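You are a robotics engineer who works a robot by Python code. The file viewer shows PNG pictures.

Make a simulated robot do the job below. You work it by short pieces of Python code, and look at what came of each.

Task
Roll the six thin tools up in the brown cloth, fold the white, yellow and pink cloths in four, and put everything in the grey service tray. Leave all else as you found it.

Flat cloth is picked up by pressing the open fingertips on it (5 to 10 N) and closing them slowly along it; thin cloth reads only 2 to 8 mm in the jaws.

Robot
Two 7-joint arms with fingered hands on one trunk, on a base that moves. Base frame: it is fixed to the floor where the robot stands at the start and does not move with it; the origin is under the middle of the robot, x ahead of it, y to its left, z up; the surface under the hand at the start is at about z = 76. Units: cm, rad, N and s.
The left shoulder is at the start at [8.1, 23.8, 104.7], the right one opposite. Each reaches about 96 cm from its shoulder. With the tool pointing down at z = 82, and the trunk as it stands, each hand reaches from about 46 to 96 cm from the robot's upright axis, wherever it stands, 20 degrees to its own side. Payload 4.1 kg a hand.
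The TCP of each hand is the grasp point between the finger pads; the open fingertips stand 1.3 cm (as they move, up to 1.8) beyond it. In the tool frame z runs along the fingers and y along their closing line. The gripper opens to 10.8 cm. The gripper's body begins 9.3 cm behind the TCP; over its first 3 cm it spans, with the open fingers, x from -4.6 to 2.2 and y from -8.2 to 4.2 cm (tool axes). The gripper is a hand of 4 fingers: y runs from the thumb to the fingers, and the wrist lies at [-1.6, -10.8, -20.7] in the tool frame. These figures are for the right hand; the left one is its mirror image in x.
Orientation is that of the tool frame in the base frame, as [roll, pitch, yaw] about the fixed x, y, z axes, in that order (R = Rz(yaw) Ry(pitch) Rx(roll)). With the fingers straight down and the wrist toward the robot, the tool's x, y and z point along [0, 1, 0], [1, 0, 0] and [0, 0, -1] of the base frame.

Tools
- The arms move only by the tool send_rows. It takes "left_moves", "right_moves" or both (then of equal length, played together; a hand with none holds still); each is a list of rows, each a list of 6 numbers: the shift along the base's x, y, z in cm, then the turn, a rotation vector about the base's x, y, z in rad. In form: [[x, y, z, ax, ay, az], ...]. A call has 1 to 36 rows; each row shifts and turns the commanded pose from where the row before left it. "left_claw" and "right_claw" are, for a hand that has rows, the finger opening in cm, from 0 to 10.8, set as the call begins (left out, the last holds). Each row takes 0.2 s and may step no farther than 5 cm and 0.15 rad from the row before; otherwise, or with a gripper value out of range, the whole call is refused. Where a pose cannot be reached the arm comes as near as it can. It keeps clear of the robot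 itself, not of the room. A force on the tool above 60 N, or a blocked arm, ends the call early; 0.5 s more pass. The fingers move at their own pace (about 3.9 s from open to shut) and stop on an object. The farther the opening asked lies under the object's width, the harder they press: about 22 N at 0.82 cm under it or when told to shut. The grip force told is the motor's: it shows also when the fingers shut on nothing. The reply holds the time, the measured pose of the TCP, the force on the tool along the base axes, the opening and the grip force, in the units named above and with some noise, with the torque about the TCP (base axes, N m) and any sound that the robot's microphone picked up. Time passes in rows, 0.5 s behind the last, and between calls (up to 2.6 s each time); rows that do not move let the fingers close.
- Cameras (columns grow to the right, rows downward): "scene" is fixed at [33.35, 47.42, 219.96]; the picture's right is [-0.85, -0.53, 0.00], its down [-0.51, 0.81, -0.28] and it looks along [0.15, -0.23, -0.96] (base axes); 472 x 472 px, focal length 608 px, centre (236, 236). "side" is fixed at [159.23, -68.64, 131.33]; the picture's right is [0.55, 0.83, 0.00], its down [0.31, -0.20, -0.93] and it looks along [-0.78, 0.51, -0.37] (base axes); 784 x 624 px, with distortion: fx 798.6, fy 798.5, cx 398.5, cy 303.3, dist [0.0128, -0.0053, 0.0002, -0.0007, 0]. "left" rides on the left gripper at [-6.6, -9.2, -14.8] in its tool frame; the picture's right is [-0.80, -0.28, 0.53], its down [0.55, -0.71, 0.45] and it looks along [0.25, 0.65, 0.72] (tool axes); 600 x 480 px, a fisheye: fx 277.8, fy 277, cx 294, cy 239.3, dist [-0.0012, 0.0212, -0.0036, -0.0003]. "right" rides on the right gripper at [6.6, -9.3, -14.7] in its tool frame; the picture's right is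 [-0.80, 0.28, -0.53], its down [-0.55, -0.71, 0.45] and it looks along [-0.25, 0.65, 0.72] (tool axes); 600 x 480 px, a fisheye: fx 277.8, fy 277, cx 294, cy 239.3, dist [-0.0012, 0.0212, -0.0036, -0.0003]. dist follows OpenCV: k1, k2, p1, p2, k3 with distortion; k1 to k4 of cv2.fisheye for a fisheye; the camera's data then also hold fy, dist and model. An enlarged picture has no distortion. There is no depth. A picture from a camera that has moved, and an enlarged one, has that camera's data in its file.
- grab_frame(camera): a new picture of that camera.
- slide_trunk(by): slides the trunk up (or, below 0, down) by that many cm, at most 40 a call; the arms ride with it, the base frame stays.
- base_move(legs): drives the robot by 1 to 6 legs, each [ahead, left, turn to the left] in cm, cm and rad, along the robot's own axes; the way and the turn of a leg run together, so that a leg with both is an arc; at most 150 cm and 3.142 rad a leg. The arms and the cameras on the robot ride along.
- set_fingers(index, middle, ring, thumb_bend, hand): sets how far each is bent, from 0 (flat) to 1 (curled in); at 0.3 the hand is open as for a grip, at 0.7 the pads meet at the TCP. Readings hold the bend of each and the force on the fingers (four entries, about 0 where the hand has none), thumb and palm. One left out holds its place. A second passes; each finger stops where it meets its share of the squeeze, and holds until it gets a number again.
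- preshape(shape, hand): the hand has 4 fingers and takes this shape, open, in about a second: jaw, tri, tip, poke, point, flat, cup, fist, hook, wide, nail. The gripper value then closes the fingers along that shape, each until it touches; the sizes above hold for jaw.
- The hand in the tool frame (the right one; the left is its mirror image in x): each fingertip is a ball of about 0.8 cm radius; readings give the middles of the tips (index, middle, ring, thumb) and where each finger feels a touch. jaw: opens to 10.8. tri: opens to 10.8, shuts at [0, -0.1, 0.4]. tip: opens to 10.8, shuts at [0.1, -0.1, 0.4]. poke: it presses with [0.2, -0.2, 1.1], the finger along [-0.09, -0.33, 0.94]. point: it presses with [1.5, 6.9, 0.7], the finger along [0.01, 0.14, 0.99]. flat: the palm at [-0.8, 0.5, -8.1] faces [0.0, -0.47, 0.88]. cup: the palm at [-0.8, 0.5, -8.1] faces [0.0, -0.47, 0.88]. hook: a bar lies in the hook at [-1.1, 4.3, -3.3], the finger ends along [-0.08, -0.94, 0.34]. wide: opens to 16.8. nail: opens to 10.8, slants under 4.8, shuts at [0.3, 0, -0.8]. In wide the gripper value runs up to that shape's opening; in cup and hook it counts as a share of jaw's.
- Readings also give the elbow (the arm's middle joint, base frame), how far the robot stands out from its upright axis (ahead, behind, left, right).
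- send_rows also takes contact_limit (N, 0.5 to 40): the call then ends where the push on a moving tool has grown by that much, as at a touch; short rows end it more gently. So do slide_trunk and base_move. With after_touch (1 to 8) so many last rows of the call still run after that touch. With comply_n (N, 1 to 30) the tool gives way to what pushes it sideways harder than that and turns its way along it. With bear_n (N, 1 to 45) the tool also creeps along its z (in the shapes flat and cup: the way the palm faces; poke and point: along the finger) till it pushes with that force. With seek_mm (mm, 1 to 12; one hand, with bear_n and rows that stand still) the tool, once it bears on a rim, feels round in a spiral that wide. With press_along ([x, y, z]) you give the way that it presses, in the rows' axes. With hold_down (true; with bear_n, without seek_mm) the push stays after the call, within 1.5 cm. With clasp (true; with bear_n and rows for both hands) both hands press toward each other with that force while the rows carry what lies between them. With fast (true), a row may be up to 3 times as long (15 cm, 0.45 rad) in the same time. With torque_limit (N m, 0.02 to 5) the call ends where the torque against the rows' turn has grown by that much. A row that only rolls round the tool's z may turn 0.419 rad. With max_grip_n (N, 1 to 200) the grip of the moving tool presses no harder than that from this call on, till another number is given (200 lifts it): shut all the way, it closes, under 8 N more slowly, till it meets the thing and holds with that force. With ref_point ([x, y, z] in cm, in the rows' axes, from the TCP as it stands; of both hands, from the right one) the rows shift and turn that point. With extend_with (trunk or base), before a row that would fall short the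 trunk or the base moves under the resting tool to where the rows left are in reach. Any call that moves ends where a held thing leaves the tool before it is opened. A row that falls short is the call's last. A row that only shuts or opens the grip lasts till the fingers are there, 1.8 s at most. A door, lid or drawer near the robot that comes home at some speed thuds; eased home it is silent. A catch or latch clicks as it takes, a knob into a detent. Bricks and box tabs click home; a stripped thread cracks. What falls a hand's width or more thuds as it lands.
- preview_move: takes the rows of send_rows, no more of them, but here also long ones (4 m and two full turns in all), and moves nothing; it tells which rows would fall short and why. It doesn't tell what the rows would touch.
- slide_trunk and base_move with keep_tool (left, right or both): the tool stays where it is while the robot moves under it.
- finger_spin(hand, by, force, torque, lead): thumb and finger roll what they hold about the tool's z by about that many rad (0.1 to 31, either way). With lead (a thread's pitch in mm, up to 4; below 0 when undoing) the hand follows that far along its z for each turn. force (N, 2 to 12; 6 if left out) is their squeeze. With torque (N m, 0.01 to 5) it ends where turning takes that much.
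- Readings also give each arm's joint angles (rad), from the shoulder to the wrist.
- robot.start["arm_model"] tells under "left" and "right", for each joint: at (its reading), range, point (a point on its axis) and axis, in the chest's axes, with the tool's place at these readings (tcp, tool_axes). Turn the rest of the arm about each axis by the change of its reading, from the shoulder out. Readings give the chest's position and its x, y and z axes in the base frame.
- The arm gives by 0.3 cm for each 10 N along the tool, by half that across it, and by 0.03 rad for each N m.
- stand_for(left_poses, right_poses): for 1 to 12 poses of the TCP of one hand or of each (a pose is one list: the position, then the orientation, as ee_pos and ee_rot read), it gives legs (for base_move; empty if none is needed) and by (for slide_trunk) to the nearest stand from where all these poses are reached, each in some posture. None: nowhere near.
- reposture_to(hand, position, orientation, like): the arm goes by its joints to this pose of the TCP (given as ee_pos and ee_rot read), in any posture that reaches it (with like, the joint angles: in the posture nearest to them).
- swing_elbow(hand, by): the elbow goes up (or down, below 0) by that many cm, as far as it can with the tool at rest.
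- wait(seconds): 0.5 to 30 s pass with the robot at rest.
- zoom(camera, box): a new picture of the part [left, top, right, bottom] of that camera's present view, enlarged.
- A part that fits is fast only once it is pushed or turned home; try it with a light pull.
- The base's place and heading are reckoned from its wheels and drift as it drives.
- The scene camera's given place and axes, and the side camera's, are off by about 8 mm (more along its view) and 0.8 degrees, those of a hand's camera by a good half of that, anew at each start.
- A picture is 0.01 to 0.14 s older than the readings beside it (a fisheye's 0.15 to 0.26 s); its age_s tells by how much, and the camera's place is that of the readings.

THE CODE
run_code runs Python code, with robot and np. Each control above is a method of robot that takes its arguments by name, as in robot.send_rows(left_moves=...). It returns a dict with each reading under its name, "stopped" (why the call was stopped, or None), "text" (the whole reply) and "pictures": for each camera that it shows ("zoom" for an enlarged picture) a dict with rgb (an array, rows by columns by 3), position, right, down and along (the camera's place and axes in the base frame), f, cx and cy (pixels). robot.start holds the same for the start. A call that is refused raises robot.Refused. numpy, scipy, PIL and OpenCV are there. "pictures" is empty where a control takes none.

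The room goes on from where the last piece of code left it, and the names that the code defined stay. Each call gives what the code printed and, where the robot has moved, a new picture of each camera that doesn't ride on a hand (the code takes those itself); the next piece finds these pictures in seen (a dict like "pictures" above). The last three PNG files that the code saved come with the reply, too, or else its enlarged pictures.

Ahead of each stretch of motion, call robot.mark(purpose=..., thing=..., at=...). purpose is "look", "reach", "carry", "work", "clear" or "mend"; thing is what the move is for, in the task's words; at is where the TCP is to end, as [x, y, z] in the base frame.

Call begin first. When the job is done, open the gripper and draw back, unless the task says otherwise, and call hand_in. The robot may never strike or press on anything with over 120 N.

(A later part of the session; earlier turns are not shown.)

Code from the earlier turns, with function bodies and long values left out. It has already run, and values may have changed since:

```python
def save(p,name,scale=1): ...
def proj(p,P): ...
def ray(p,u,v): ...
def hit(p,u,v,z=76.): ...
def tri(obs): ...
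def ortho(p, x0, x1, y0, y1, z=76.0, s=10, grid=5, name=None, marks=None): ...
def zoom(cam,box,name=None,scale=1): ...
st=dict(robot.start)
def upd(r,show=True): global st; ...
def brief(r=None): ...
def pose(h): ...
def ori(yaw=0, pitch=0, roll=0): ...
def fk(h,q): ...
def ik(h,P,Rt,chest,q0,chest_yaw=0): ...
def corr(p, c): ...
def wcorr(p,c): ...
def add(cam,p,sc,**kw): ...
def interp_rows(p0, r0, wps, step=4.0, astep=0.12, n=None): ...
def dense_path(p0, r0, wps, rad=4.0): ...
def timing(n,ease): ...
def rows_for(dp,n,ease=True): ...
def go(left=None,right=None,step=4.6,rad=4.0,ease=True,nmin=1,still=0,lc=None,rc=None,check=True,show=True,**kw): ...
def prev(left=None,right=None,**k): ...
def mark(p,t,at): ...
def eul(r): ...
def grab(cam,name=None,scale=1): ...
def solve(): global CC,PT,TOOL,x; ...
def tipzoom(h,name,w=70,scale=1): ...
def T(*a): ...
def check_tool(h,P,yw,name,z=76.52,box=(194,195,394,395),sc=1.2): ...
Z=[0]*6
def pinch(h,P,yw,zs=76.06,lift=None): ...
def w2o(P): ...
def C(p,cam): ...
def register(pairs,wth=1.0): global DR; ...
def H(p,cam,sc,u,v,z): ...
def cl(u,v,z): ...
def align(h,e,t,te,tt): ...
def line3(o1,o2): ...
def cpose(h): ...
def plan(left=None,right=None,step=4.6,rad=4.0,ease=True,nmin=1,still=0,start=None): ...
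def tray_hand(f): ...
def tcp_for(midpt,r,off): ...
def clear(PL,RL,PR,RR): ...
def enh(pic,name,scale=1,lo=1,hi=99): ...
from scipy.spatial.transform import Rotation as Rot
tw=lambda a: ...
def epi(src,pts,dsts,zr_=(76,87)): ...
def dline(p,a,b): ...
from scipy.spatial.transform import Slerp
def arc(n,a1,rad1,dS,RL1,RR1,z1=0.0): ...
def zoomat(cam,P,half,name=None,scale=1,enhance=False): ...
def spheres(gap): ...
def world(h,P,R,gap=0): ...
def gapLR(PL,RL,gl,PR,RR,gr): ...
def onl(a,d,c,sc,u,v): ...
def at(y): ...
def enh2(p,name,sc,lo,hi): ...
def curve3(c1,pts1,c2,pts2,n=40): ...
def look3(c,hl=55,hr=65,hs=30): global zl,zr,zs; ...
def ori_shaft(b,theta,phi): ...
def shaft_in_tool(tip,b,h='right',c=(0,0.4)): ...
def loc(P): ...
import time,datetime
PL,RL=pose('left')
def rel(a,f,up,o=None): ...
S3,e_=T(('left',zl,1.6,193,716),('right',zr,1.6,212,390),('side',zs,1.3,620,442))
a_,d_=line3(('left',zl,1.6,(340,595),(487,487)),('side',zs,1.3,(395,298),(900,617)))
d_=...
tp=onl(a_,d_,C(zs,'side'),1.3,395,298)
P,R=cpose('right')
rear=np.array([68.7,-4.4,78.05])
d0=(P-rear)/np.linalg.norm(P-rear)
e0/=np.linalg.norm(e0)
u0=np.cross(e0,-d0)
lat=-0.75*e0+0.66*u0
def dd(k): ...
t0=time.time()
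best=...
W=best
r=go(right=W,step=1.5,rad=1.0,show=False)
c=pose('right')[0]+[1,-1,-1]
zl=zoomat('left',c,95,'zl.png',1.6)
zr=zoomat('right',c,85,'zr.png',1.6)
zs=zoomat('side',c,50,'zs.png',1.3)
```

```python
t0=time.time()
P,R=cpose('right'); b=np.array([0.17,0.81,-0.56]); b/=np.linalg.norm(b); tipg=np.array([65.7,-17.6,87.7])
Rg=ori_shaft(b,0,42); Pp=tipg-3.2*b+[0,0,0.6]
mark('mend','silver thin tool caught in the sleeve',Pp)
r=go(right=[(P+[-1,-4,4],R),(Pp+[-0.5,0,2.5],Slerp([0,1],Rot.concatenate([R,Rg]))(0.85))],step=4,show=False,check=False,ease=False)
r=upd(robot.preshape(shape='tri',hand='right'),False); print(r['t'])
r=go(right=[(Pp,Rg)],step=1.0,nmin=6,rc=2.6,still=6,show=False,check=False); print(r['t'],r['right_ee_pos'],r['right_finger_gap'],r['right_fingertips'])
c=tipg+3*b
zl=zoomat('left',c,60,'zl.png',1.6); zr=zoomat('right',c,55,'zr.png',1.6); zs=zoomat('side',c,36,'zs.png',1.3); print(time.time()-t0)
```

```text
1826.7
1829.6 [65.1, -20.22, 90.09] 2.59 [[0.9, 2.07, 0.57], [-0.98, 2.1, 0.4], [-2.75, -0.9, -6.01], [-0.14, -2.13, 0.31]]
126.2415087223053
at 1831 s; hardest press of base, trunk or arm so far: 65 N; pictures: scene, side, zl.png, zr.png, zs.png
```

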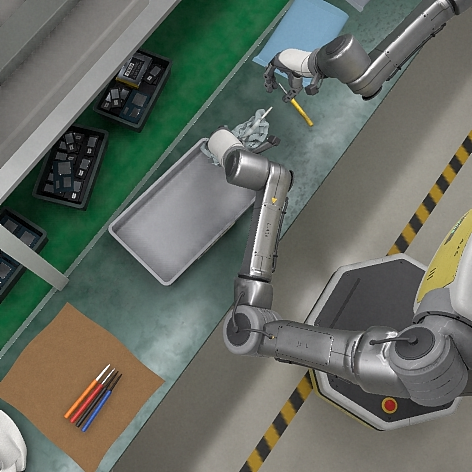

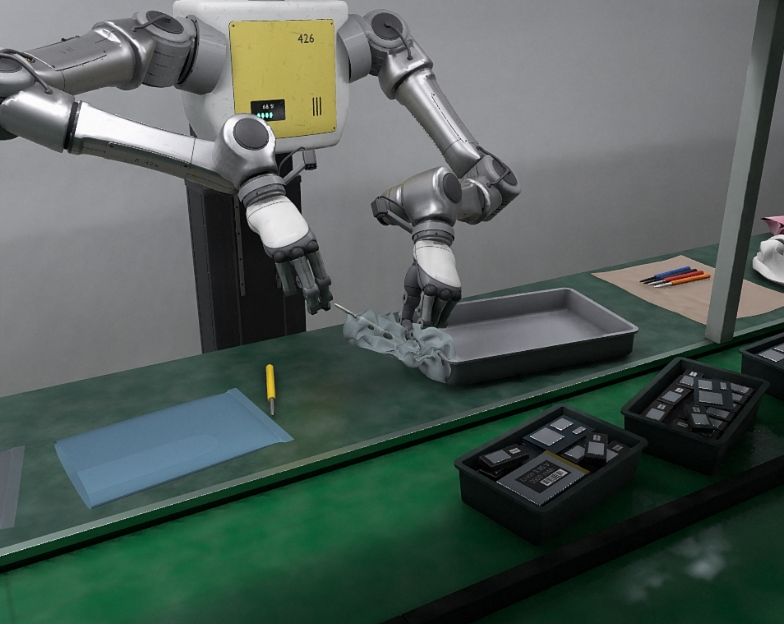

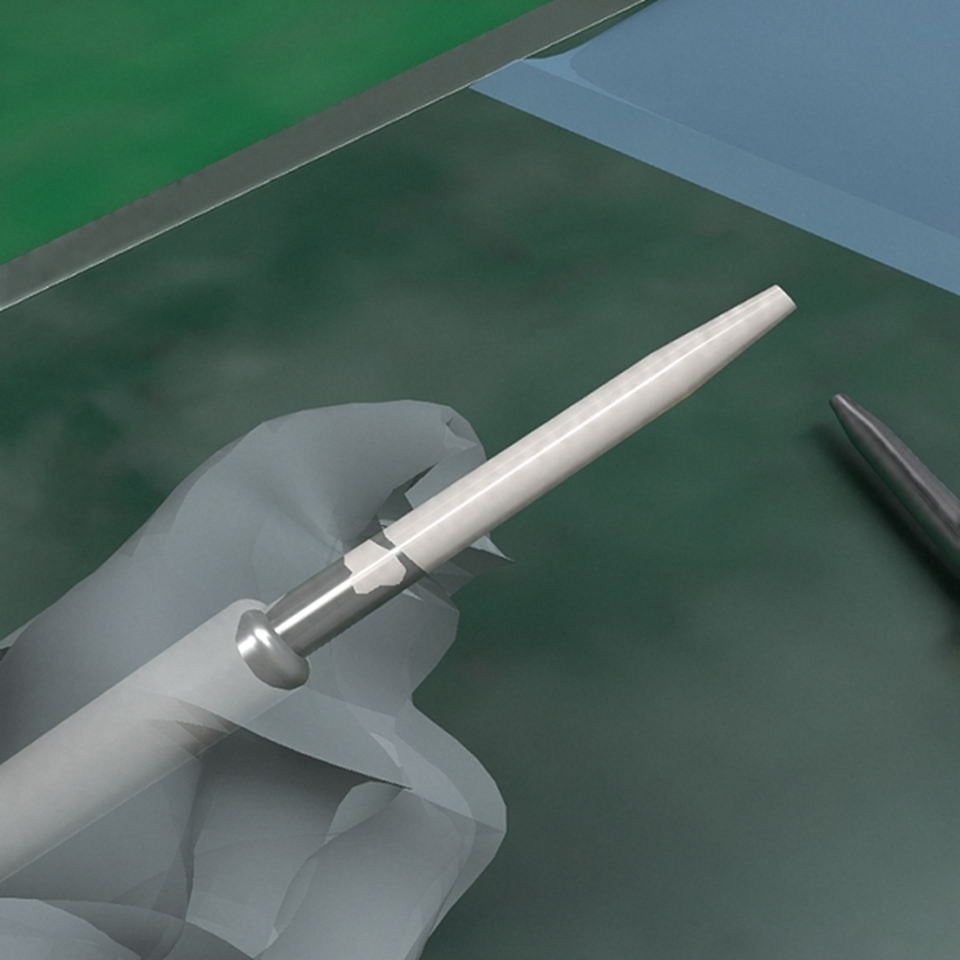

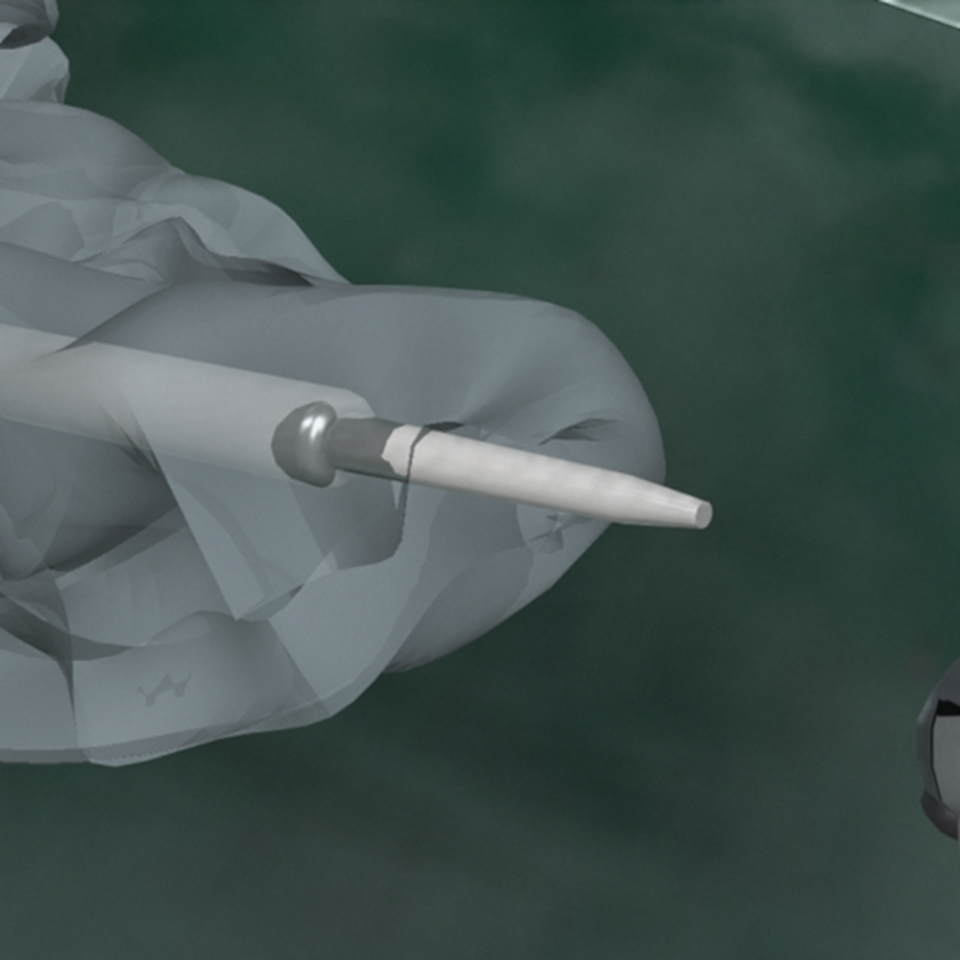

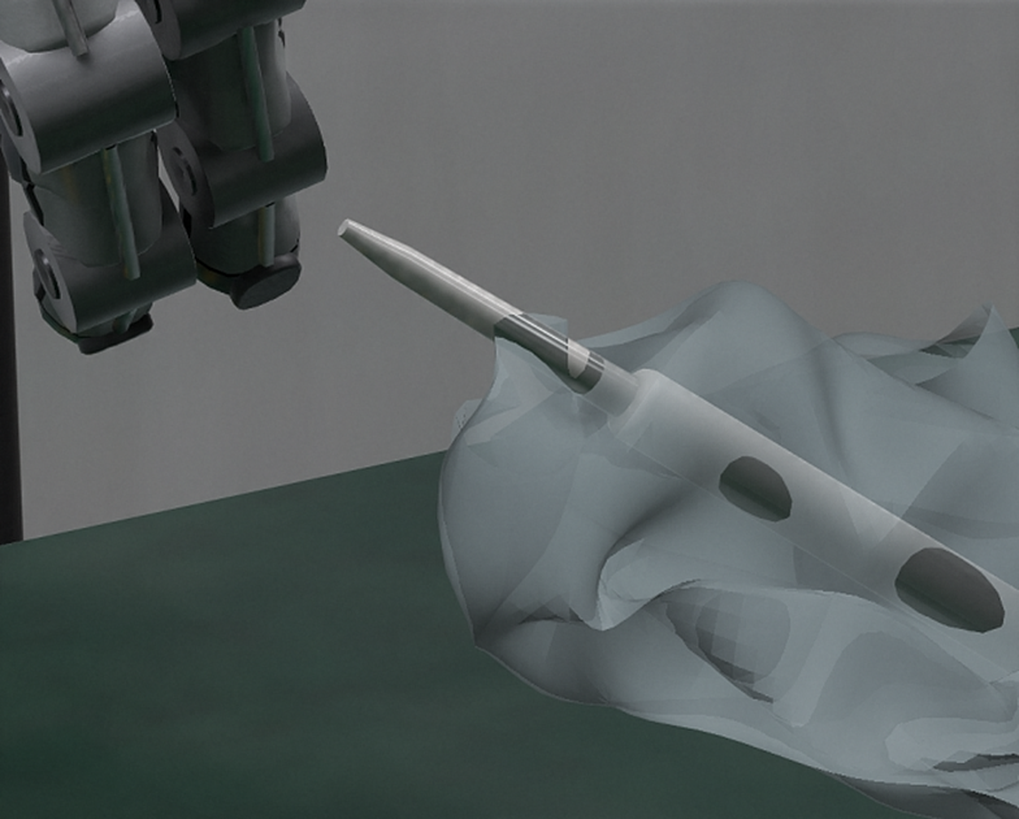

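```python
tip,e_=T(('left',zl,1.6,787,297),('right',zr,1.6,703,515),('side',zs,1.3,343,229)); print(tip,e_)
sh,e_=T(('left',zl,1.6,278,641),('right',zr,1.6,335,443),('side',zs,1.3,634,400)); print(sh,e_,np.linalg.norm(sh-tip))
tip2,e_=T(('left',zl,1.6,787,297),('right',zr,1.6,703,515)); print(tip2,e_)
b=(sh-tip)/np.linalg.norm(sh-tip); print(b, tip+15*b)
e=np.cross(b,[0,0,1.]); e/=np.linalg.norm(e); u=np.cross(e,b)
for nm,obs in dict(tab=[('left',zl,1.6,445,408),('right',zr,1.6,605,422),('side',zs,1.3,497,337)],hemN=[('left',zl,1.6,457,612),('right',zr,1.6,397,552)],spike=[('left',zl,1.6,407,786),('right',zr,1.6,240,617)],S2=[('left',zl,1.6,512,560),('right',zr,1.6,545,550),('side',zs,1.3,458,408)],bot=[('right',zr,1.6,662,460),('side',zs,1.3,478,645)]).items():
    X,e_=T(*obs); d=X-sh; print(nm,X,e_,'rel',np.round([d@b,d@e,d@u],2))
```

```text
[ 64.8  -16.86  88.45] [0.08 0.03 0.06]
[ 65.93 -13.32  85.72] [0.09 0.03 0.07] 4.611008566463528
[ 64.75 -16.85  88.53] [0.04 0.04]
[ 0.24506569  0.76772792 -0.59206136] [68.47598536 -5.34408125 79.56907961]
tab [ 66.31 -15.58  87.1 ] [0.11 0.23 0.15] rel [-2.46  1.05 -0.09]
hemN [ 64.75 -14.26  86.47] [0.09 0.09] rel [-1.45 -0.84 -0.14]
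spike [ 63.98 -13.06  85.82] [0.03 0.03] rel [-0.34 -1.94 -0.12]
S2 [ 65.33 -15.55  85.85] [0.02 0.06 0.05] rel [-1.94  0.11 -1.26]
bot [ 67.65 -16.56  83.68] [0.01 0.01] rel [-0.86  2.62 -3.16]
at 1831 s; hardest press of base, trunk or arm so far: 65 N; pictures: none, as the robot has not moved
```

```python
t0=time.time()
tip=np.array([64.77,-16.85,88.5]); Rg=ori_shaft(b,0,50); G=tip+1.35*b; off=np.array([0,0.25,0.42]); Pg=G-Rg.apply(off)
print(gapLR(PL,RL,0,Pg,Rg,2.6))
r=go(right=[(Pg-2.2*b,Rg),(Pg,Rg)],step=1.6,rad=0.8,rc=1.6,show=False,check=False)
r=upd(robot.send_rows(right_moves=[Z]*2,right_claw=0,max_grip_n=9),False)
print(r['t'],r['right_finger_gap'],r['right_finger forces'],r['right_fingertips'])
ff=r['right_finger forces']
if ff[4]>1.5:
    rear=tip+15*b; Gn=np.array([66.6,-18.7,77.65]); bn=(rear-Gn)/np.linalg.norm(rear-Gn); Rn=ori_shaft(bn,0,60); S_=Slerp([0,1],Rot.concatenate([Rg,Rn])); W=[]
    for f in(0.25,0.5,0.75,1):
        bb=b*(1-f)+bn*f; bb/=np.linalg.norm(bb); L=13.65*(1-f)+np.linalg.norm(rear-Gn)*f
        g=rear-L*bb
        if f<1: g[0]-=0.6*f
        W.append((g-S_(f).apply(off),S_(f)))
    print([w[0].round(1) for w in W])
    r=go(right=W,step=1.8,rad=1.0,show=False)
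    print(r['t'],r['stopped'],r['right_ee_pos'],r['right_finger_gap'],r['right_finger forces'],r['right_wrist_force'],r['left_wrist_force'])
c=pose('right')[0]+[0.5,3,0]
zl=zoomat('left',c,50,'zl.png',1.6); zr=zoomat('right',c,55,'zr.png',1.6); zs=zoomat('side',c,36,'zs.png',1.3); print(time.time()-t0)
```

```text
(2.0, 15, 15)
1836.4 0.0 [0.1, 3.2, 0.0, 0.1, 6.0, 0.0] [[0.84, 0.17, 0.32], [-0.84, 0.81, 0.4], [-2.73, -0.71, -6.2], [0.1, -0.73, 0.31]]
[array([ 64.9, -17.2,  85.9]), array([ 65.1, -18.4,  83.3]), array([ 65.4, -18.9,  80.6]), array([ 66.3, -18.9,  78. ])]
1838.9 None [66.22, -19.02, 77.98] 0.0 [0.0, 3.9, 0.0, 0.0, 0.0, 0.0] [1.8, -0.9, 0.9] [0.0, -1.9, -3.7]
208.23541235923767
at 1840 s; hardest press of base, trunk or arm so far: 65 N; pictures: scene, side, zl.png, zr.png, zs.png
```

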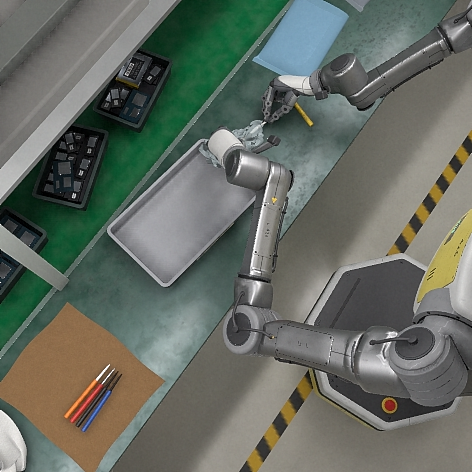

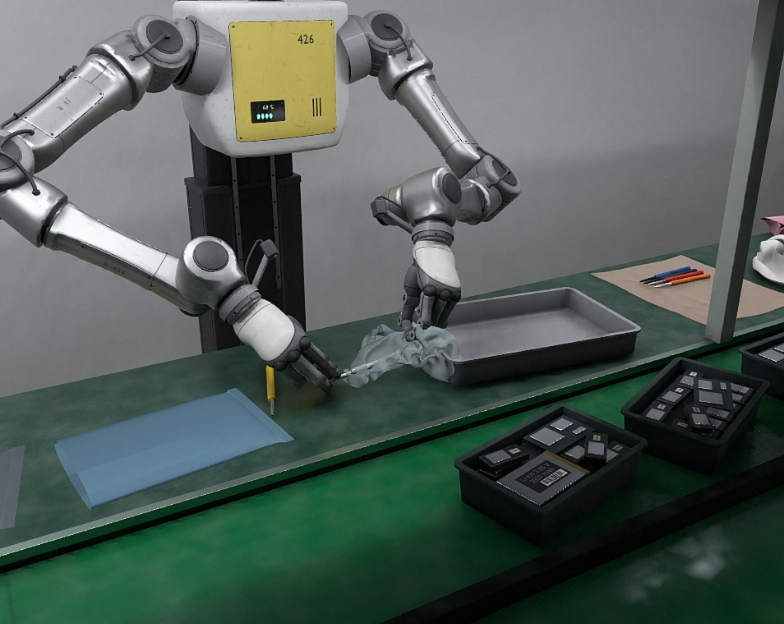

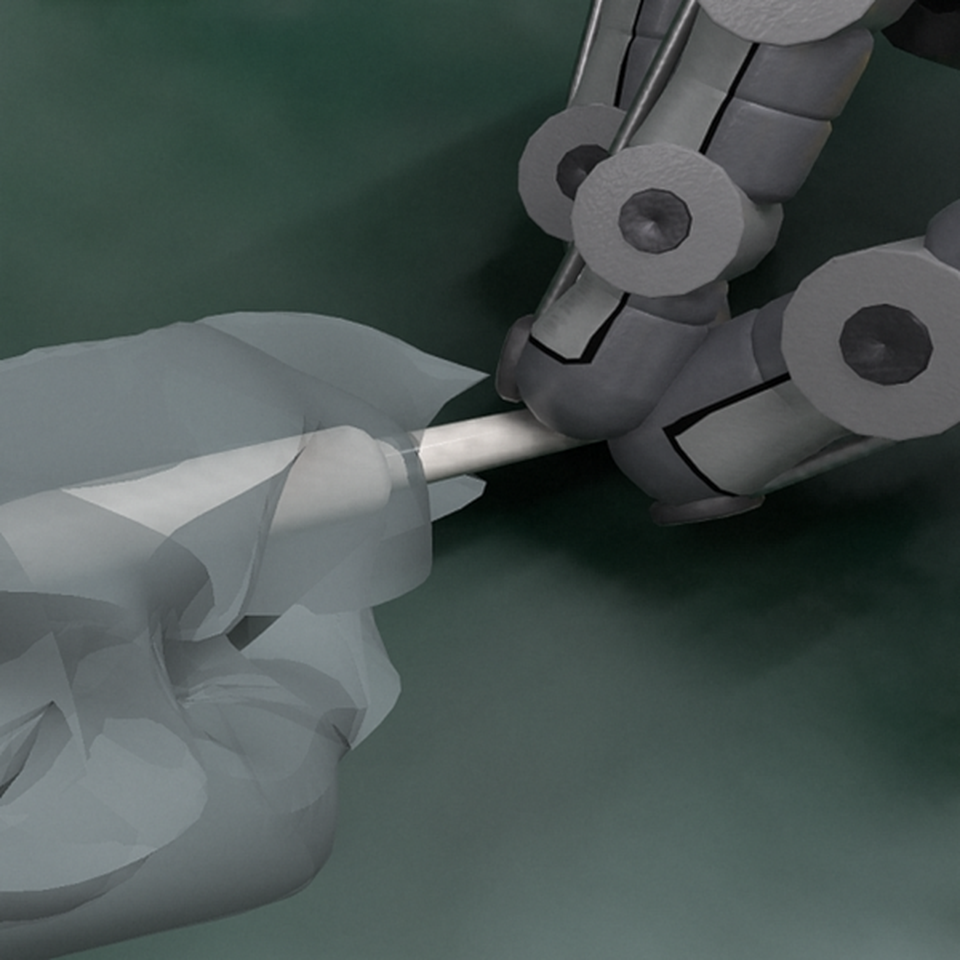

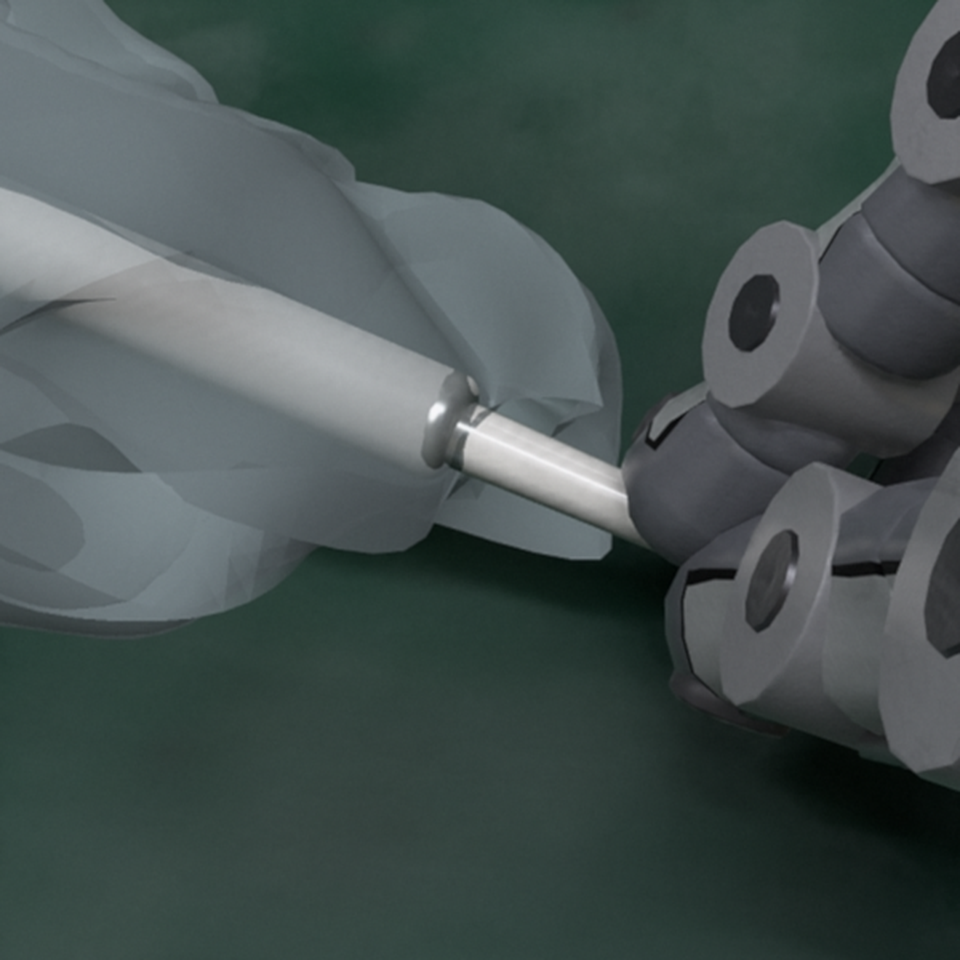

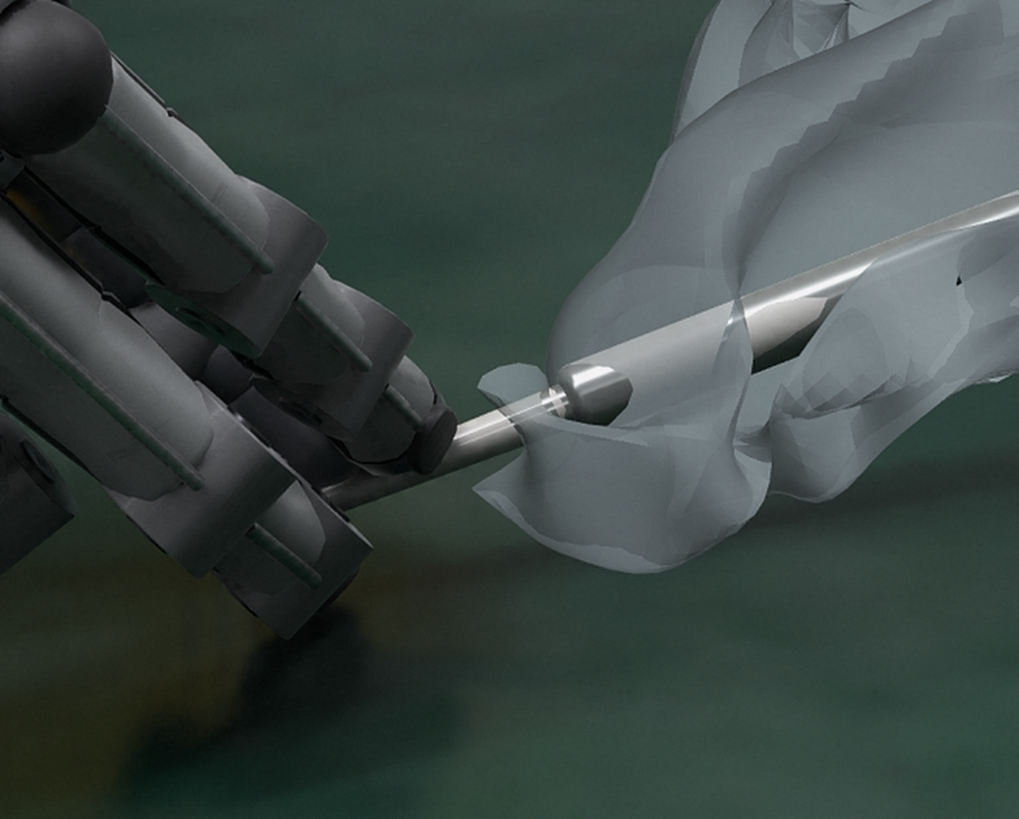

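```python
sh,e_=T(('left',zl,1.6,388,468),('right',zr,1.6,458,428),('side',zs,1.3,563,398)); print(sh,e_)
a_,d_=line3(('left',zl,1.6,(150,505),(530,434)),('side',zs,1.3,(345,497),(780,322)))
if d_[1]<0: d_=-d_
b=d_; print(b, 'tip',(sh-4.6*b).round(2),'rear',(sh+10.4*b).round(2))
e=np.cross(b,[0,0,1.]); e/=np.linalg.norm(e); u=np.cross(e,b)
shaft_in_tool(sh-4.6*b,b)
for nm,obs in dict(tab=[('left',zl,1.6,488,376),('right',zr,1.6,602,405),('side',zs,1.3,475,488)],hemN=[('left',zl,1.6,430,572),('right',zr,1.6,428,537),('side',zs,1.3,480,385)],S2=[('left',zl,1.6,484,484),('right',zr,1.6,610,552)],tab2=[('left',zl,1.6,488,376),('right',zr,1.6,602,405)],bot=[('right',zr,1.6,618,380),('side',zs,1.3,640,572)]).items():
    X,e_=T(*obs); d=X-sh; print(nm,X,e_,'rel',np.round([d@b,d@e,d@u],2))
print(st['right_fingertips'],st.get('right_touch'),st['right_bend'])
P,R=pose('right'); print([(P+R.apply(t)).round(2) for t in st['right_fingertips']])
```

```text
[ 66.87 -15.55  78.11] [0.09 0.03 0.07]
plane angle 89.0
[0.22015697 0.94066831 0.25821318] tip [ 65.86 -19.88  76.92] rear [69.16 -5.77 80.8 ]
station 1.31 centre [-0.17 -0.12  0.79] perp -0.42 bt [0.91 0.09 0.4 ]
tab [ 67.38 -17.06  77.75] [0.36 0.41 0.3 ] rel [-1.4   0.84  0.  ]
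hemN [ 65.75 -15.6   77.82] [0.32 0.21 0.42] rel [-0.37 -1.08 -0.2 ]
S2 [ 66.52 -16.83  77.  ] [0.03 0.03] rel [-1.57 -0.05 -0.73]
tab2 [ 66.91 -16.91  78.62] [0.01 0.01] rel [-1.14  0.35  0.83]
bot [ 68.99 -15.92  76.39] [0.35 0.35] rel [-0.33  2.15 -1.69]
[[1.05, 0.08, 0.38], [-0.99, 0.79, 0.51], [-2.65, -0.48, -7.07], [0.11, -0.68, 0.39]] [None, [-0.92, 0.17, 0.52], None, None] [0.7, 0.7, 1.0, 0.7]
[array([ 66.44, -17.98,  78.34]), array([ 66.94, -19.58,  76.96]), array([ 64.87, -25.37,  81.86]), array([ 65.59, -18.6 ,  77.74])]
at 1840 s; hardest press of base, trunk or arm so far: 65 N; pictures: none, as the robot has not moved
```

```python
t0=time.time()
P,R=cpose('right'); bh=np.array([b[0],b[1],0]); bh/=np.linalg.norm(bh)
mark('mend','silver thin tool caught in the sleeve',P+2.2*e-3.2*bh)
W=[(P+1.6*e-0.2*bh+[0,0,-0.12],R),(P+2.2*e-1.6*bh+[0,0,-0.12],R),(P+2.6*e-3.2*bh+[0,0,-0.1],R)]
r=go(right=W,step=0.8,rad=0.6,show=False,check=False,ease=False,rc=0,max_grip_n=12)
print(r['t'],r['stopped'],r['right_ee_pos'],r['right_finger_gap'],r['right_finger forces'],r['right_wrist_force'],r['left_wrist_force'],r['right_fingertips'])
c=pose('right')[0]+[0.3,4,0.5]
zl=zoomat('left',c,55,'zl.png',1.6); zr=zoomat('right',c,65,'zr.png',1.6); zs=zoomat('side',c,45,'zs.png',1.3); print(time.time()-t0)
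```

```text
1841.8 None [68.15, -22.66, 77.89] 0.0 [0.0, 0.1, 0.0, 0.1, 0.0, 0.0] [1.5, -1.3, -1.8] [-0.5, 0.1, -1.4] [[1.01, 0.3, 0.48], [-1.05, 0.38, 0.38], [-2.69, -0.68, -6.29], [0.11, -0.68, 0.39]]
62.21539807319641
at 1843 s; hardest press of base, trunk or arm so far: 65 N; pictures: scene, side, zl.png, zr.png, zs.png
```

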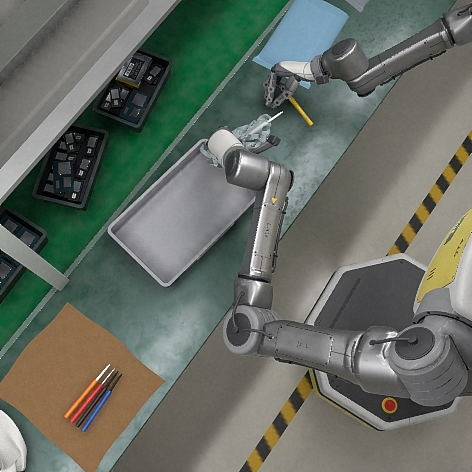

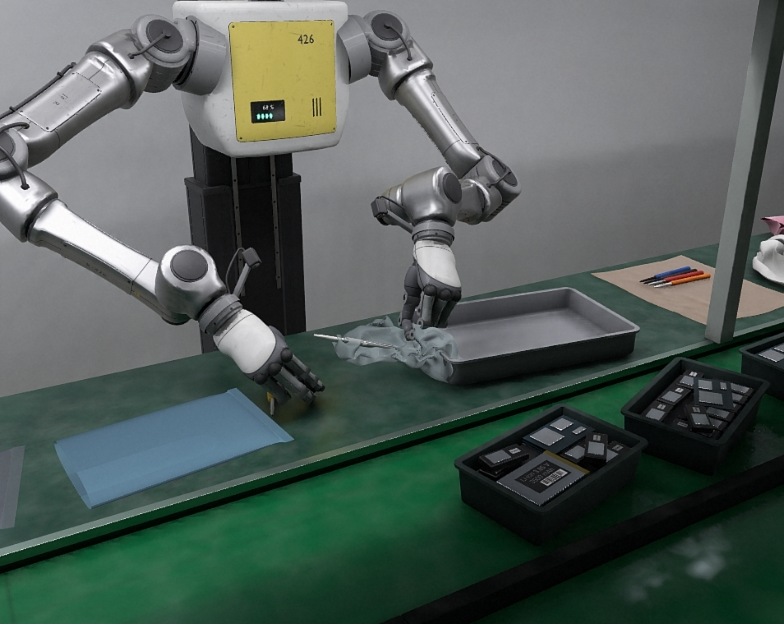

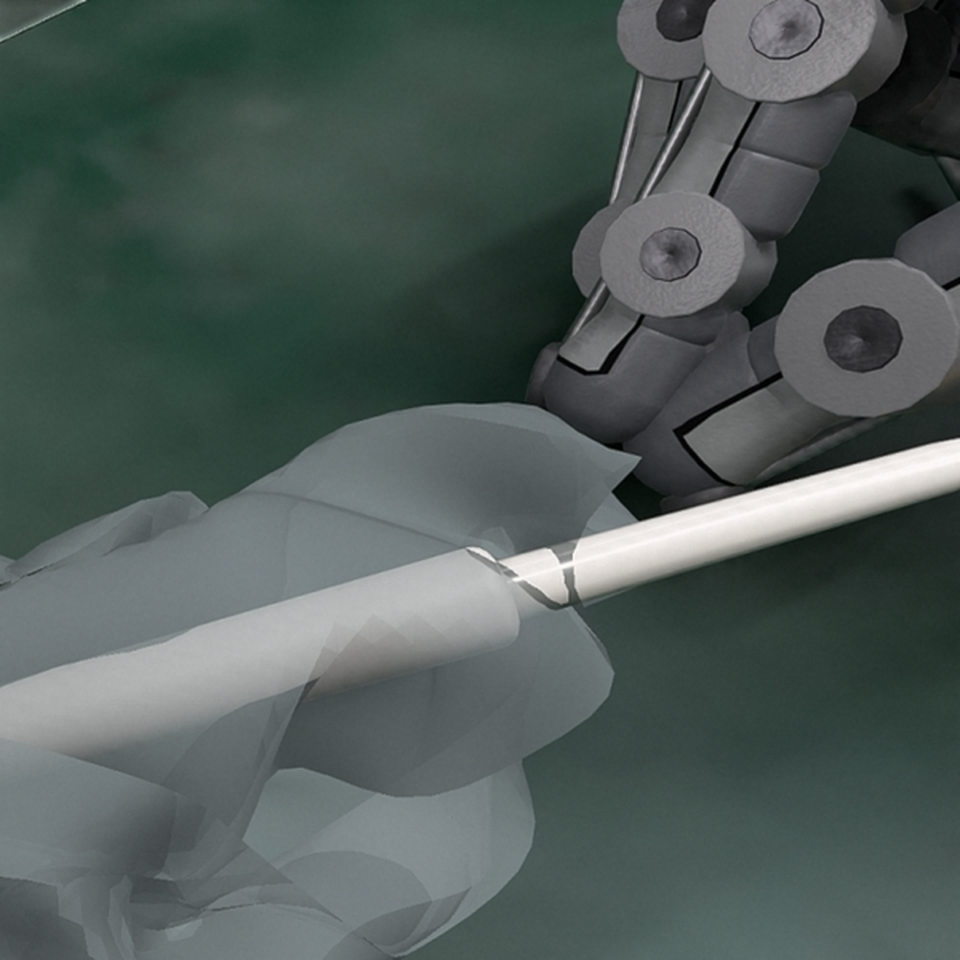

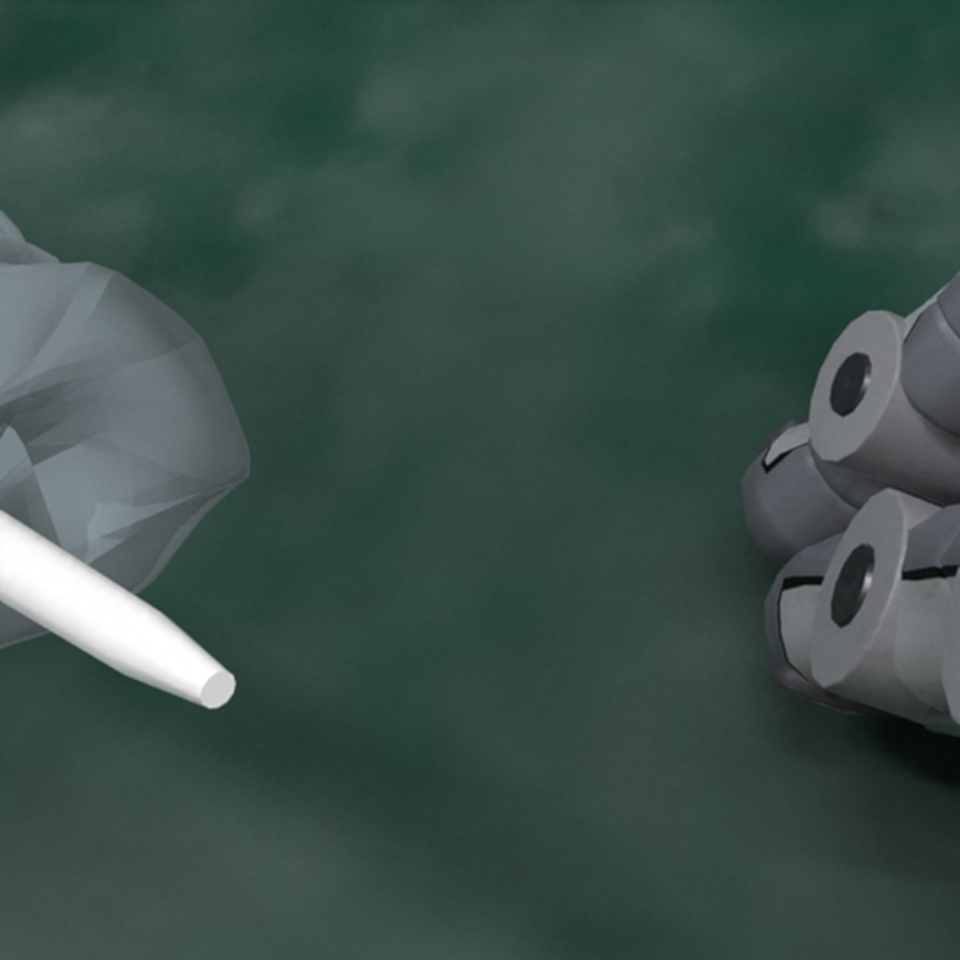

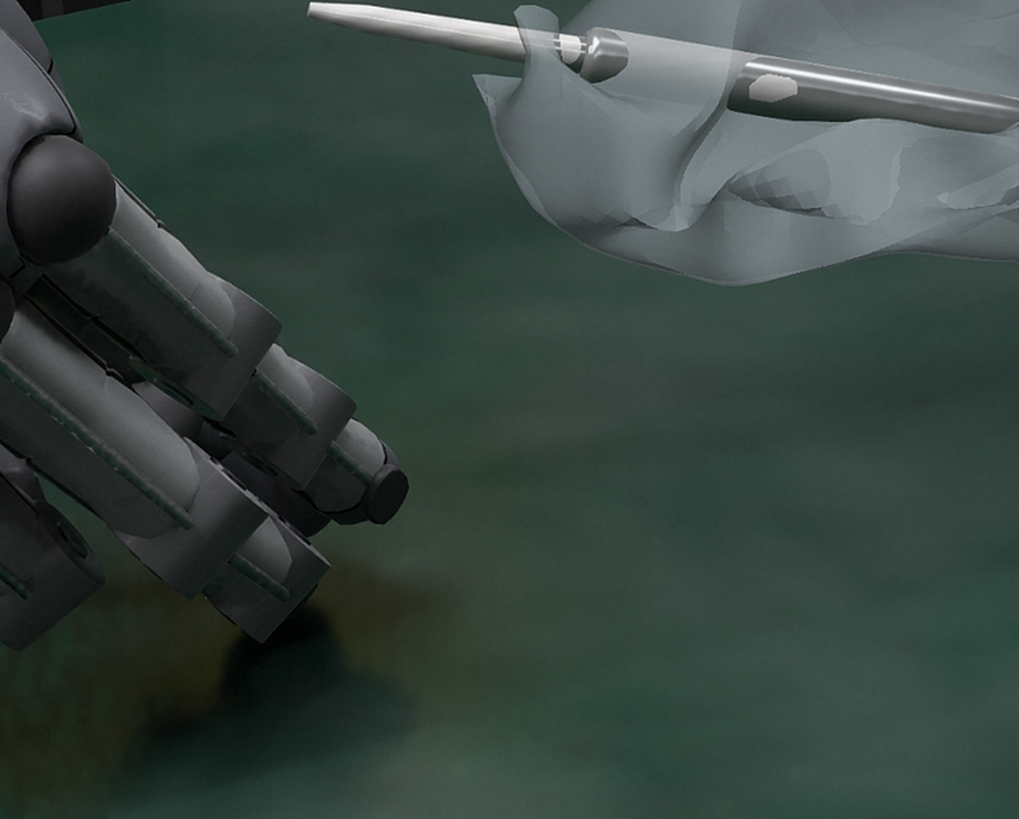

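```python
tip,e_=T(('right',zr,1.6,218,690),('side',zs,1.3,310,10)); print(tip,e_)
sh,e_=T(('left',zl,1.6,505,600),('side',zs,1.3,590,53)); print(sh,e_)
b=(sh-tip)/np.linalg.norm(sh-tip); print(b,tip+15*b)
ortho(C(seen['scene'],'scene'),52,88,-32,36,80.6,14,5,'o.png')
print(cpose('left')[0])
```

```text
[ 63.06 -19.41  83.44] [0.07 0.07]
[ 65.06 -15.41  82.56] [0.05 0.05]
[ 0.43879912  0.87759825 -0.19307161] [69.64198685 -6.24602631 80.54392579]
[68.03 -5.92 81.69]
at 1843 s; hardest press of base, trunk or arm so far: 65 N; pictures: o.png
```

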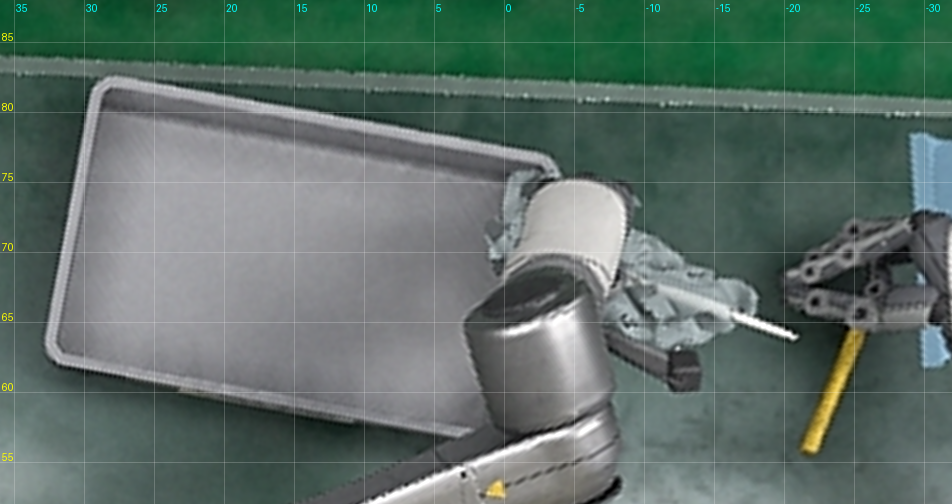

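```python
t0=time.time()
P,R=cpose('right'); Rp=ori(40,-3,0); mt=np.array([-1.2,10.8,-1.4]); pin=np.array([66.2,-12.3,77.0]); Pp=pin-Rp.apply(mt); print(Pp)
PLn=np.array([68.0,-6.0,82.0]); RLn=ori(42,0,-27); n_=RLn.apply([0,-0.707,0.707]); print(n_)
print(gapLR(PLn,RLn,3,Pp,Rp,10),gapLR(PLn,RLn,3,Pp+[0,-3,10],Rp,10))
print(robot.preview_move(**plan(left=[(PLn,RLn),(PLn-5*n_,RLn)],right=[(Pp+[0,-5,12],Rp),(Pp,Rp)]))['text'][:300])
mark('mend','grey sleeve, to free the left hand',Pp)
r=go(right=[(P+[0.5,-3,5],R),(Pp+[0,-6,12],Slerp([0,1],Rot.concatenate([R,Rp]))(0.8))],step=4.6,show=False,check=False,ease=False)
r=upd(robot.preshape(shape='flat',hand='right'),False); print(r['t'],r['right_fingertips'])
r=go(right=[(Pp+[0,0,9],Rp),(Pp+[0,0,2.5],Rp),(Pp,Rp)],left=[(PLn,RLn)],step=2.6,rad=2,show=False,check=False,nmin=9)
print(r['t'],r['stopped'],r['right_ee_pos'],r['right_finger forces'],r['right_wrist_force'],r['left_wrist_force'])
c=np.array([67,-8,80.])
zl=zoomat('left',c,70,'zl.png',1.6); zr=zoomat('right',c,75,'zr.png',1.6); zs=zoomat('side',c,55,'zs.png',1.3); print(time.time()-t0)
```

```text
[ 57.22284146 -18.26624167  75.03669032]
[-0.31063168 -0.71160349 -0.62994161]
(4.7, 6, 2) (4.9, 15, 4)
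every row is in reach
left fingertips at the last pose, as now bent (base frame): [[69.9, -2.2, 85.8], [66.9, 0.2, 90.5], [65.5, 1.5, 90.3], [68.8, -2.9, 86.1]]
right fingertips at the last pose, as now bent (base frame): [[56.7, -17.4, 74.6], [58.0, -18.9, 74.7], [58.1, -21.0, 81.6], [56.5, -18.7, 
1848.5 [[1.52, 10.26, -2.51], [-1.16, 11.09, -1.76], [-3.46, 10.04, -2.04], [1.27, 4.98, -2.8]]
1851.2 None [57.28, -18.23, 75.31] [0.0, 0.0, 0.0, 0.0, 0.1, 0.1] [0.6, -3.1, 6.7] [0.6, 1.9, -4.8]
190.56932830810547
at 1852 s; hardest press of base, trunk or arm so far: 65 N; pictures: scene, side, zl.png, zr.png, zs.png
```

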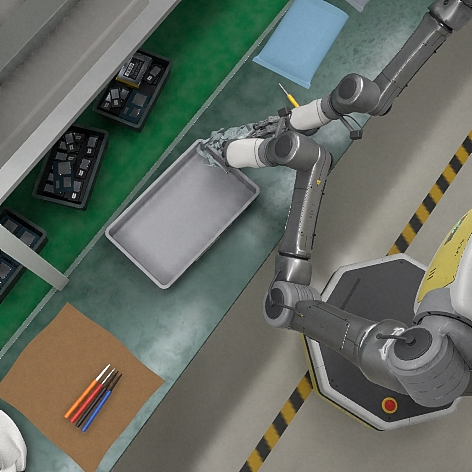

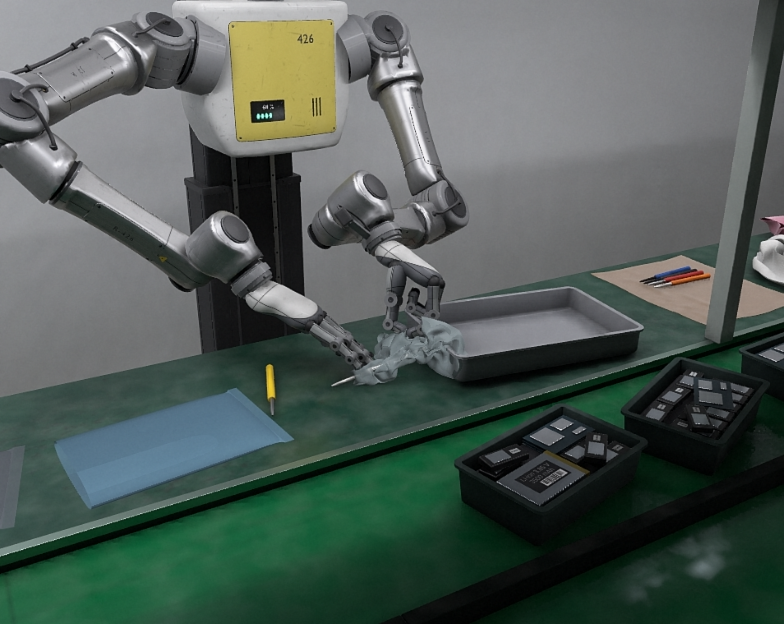

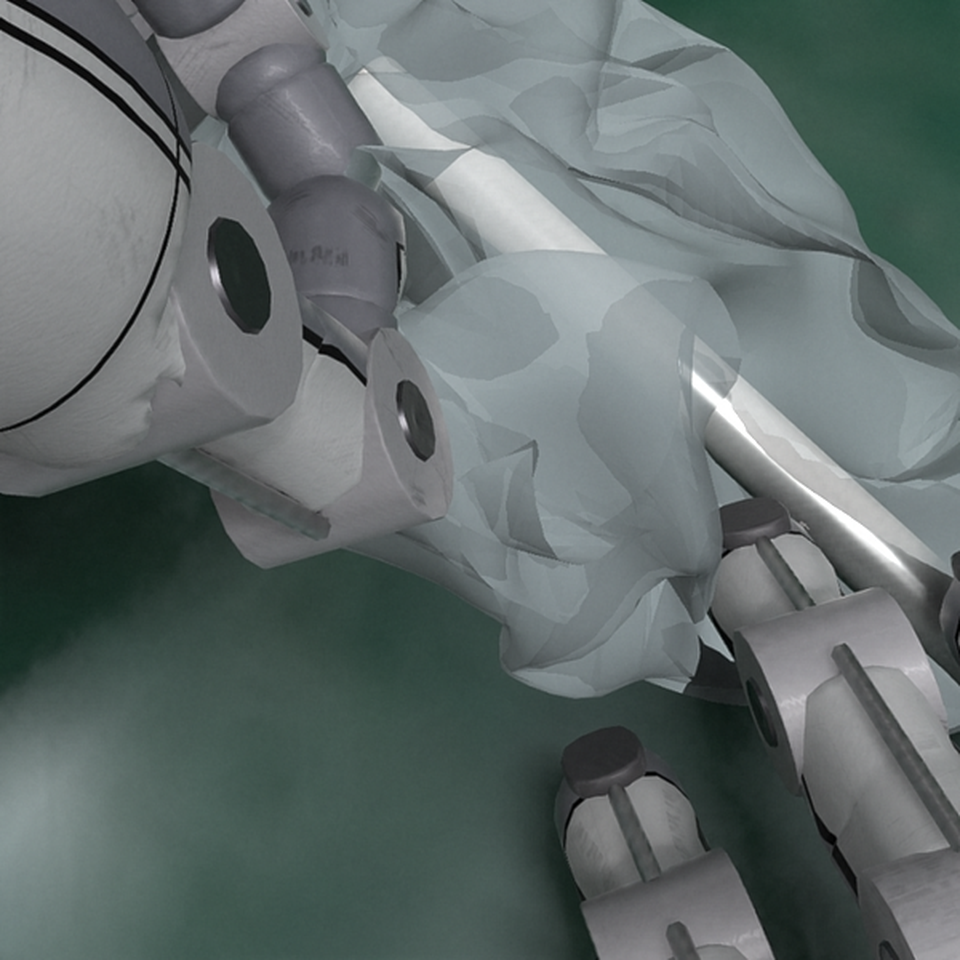

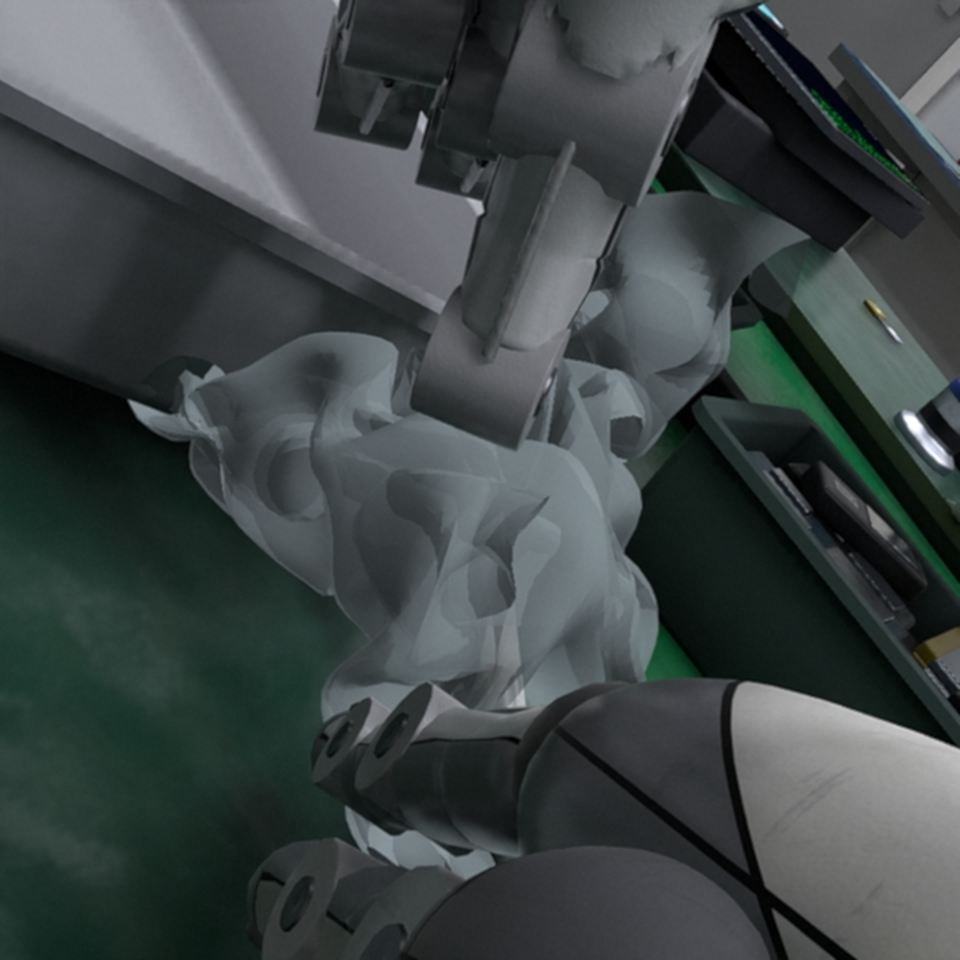

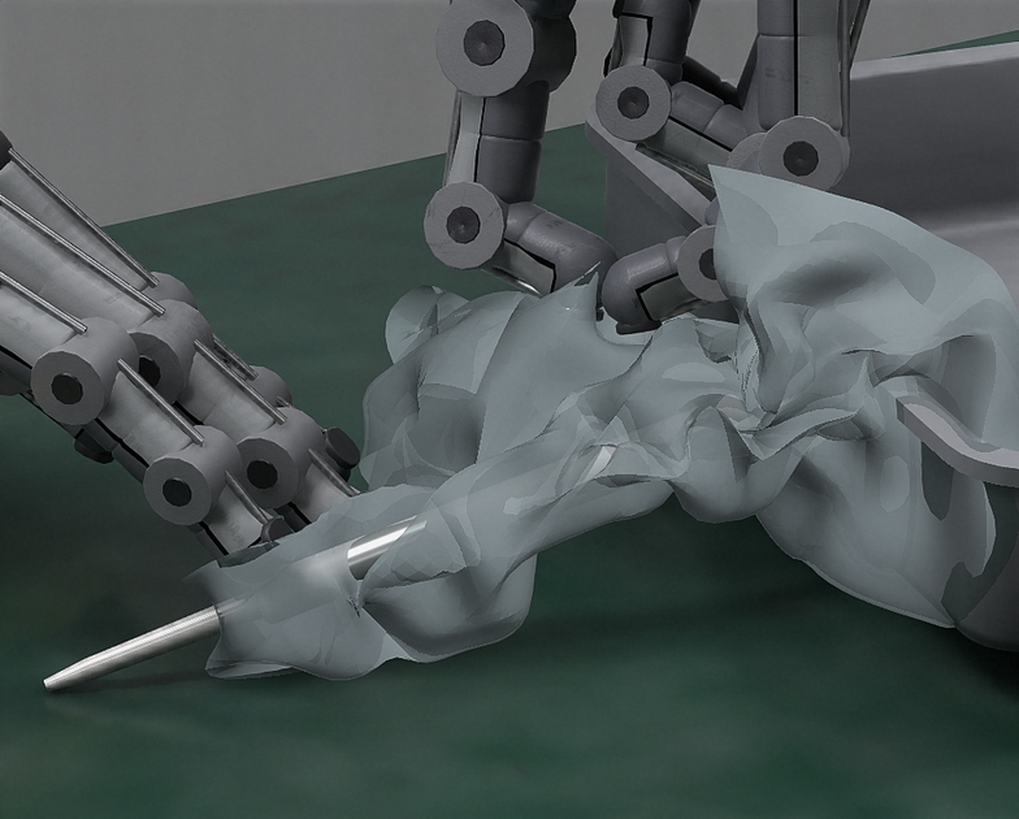

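```python
t0=time.time()
PL,RL=cpose('left'); n_=RL.apply([0,-0.707,0.707]); mark('mend','grey sleeve, to free the left hand',PL-5*n_)
d=list(-n_*0.9)+[0,0,0]
r=upd(robot.send_rows(left_moves=[Z]*4+[d]*5,right_moves=[[0,0,-0.15,0,0,0]]*3+[Z]*6,left_claw=3.0),False)
print(r['t'],r['stopped'],r['left_ee_pos'],r['left_finger_gap'],r['right_wrist_force'],r['left_wrist_force'])
c=np.array([68,-6,81.])
zl=zoomat('left',c+[0,1,1],70,'zl.png',1.4); zs=zoomat('side',c+[0,-3,0],62,'zs.png',1.3); print(time.time()-t0)
```

```text
1855.2 None [69.39, -2.92, 84.89] 3.15 [-1.0, -2.3, 5.4] [0.2, 0.2, -0.2]
76.52825212478638
at 1856 s; hardest press of base, trunk or arm so far: 65 N; pictures: scene, side, zl.png, zs.png
```

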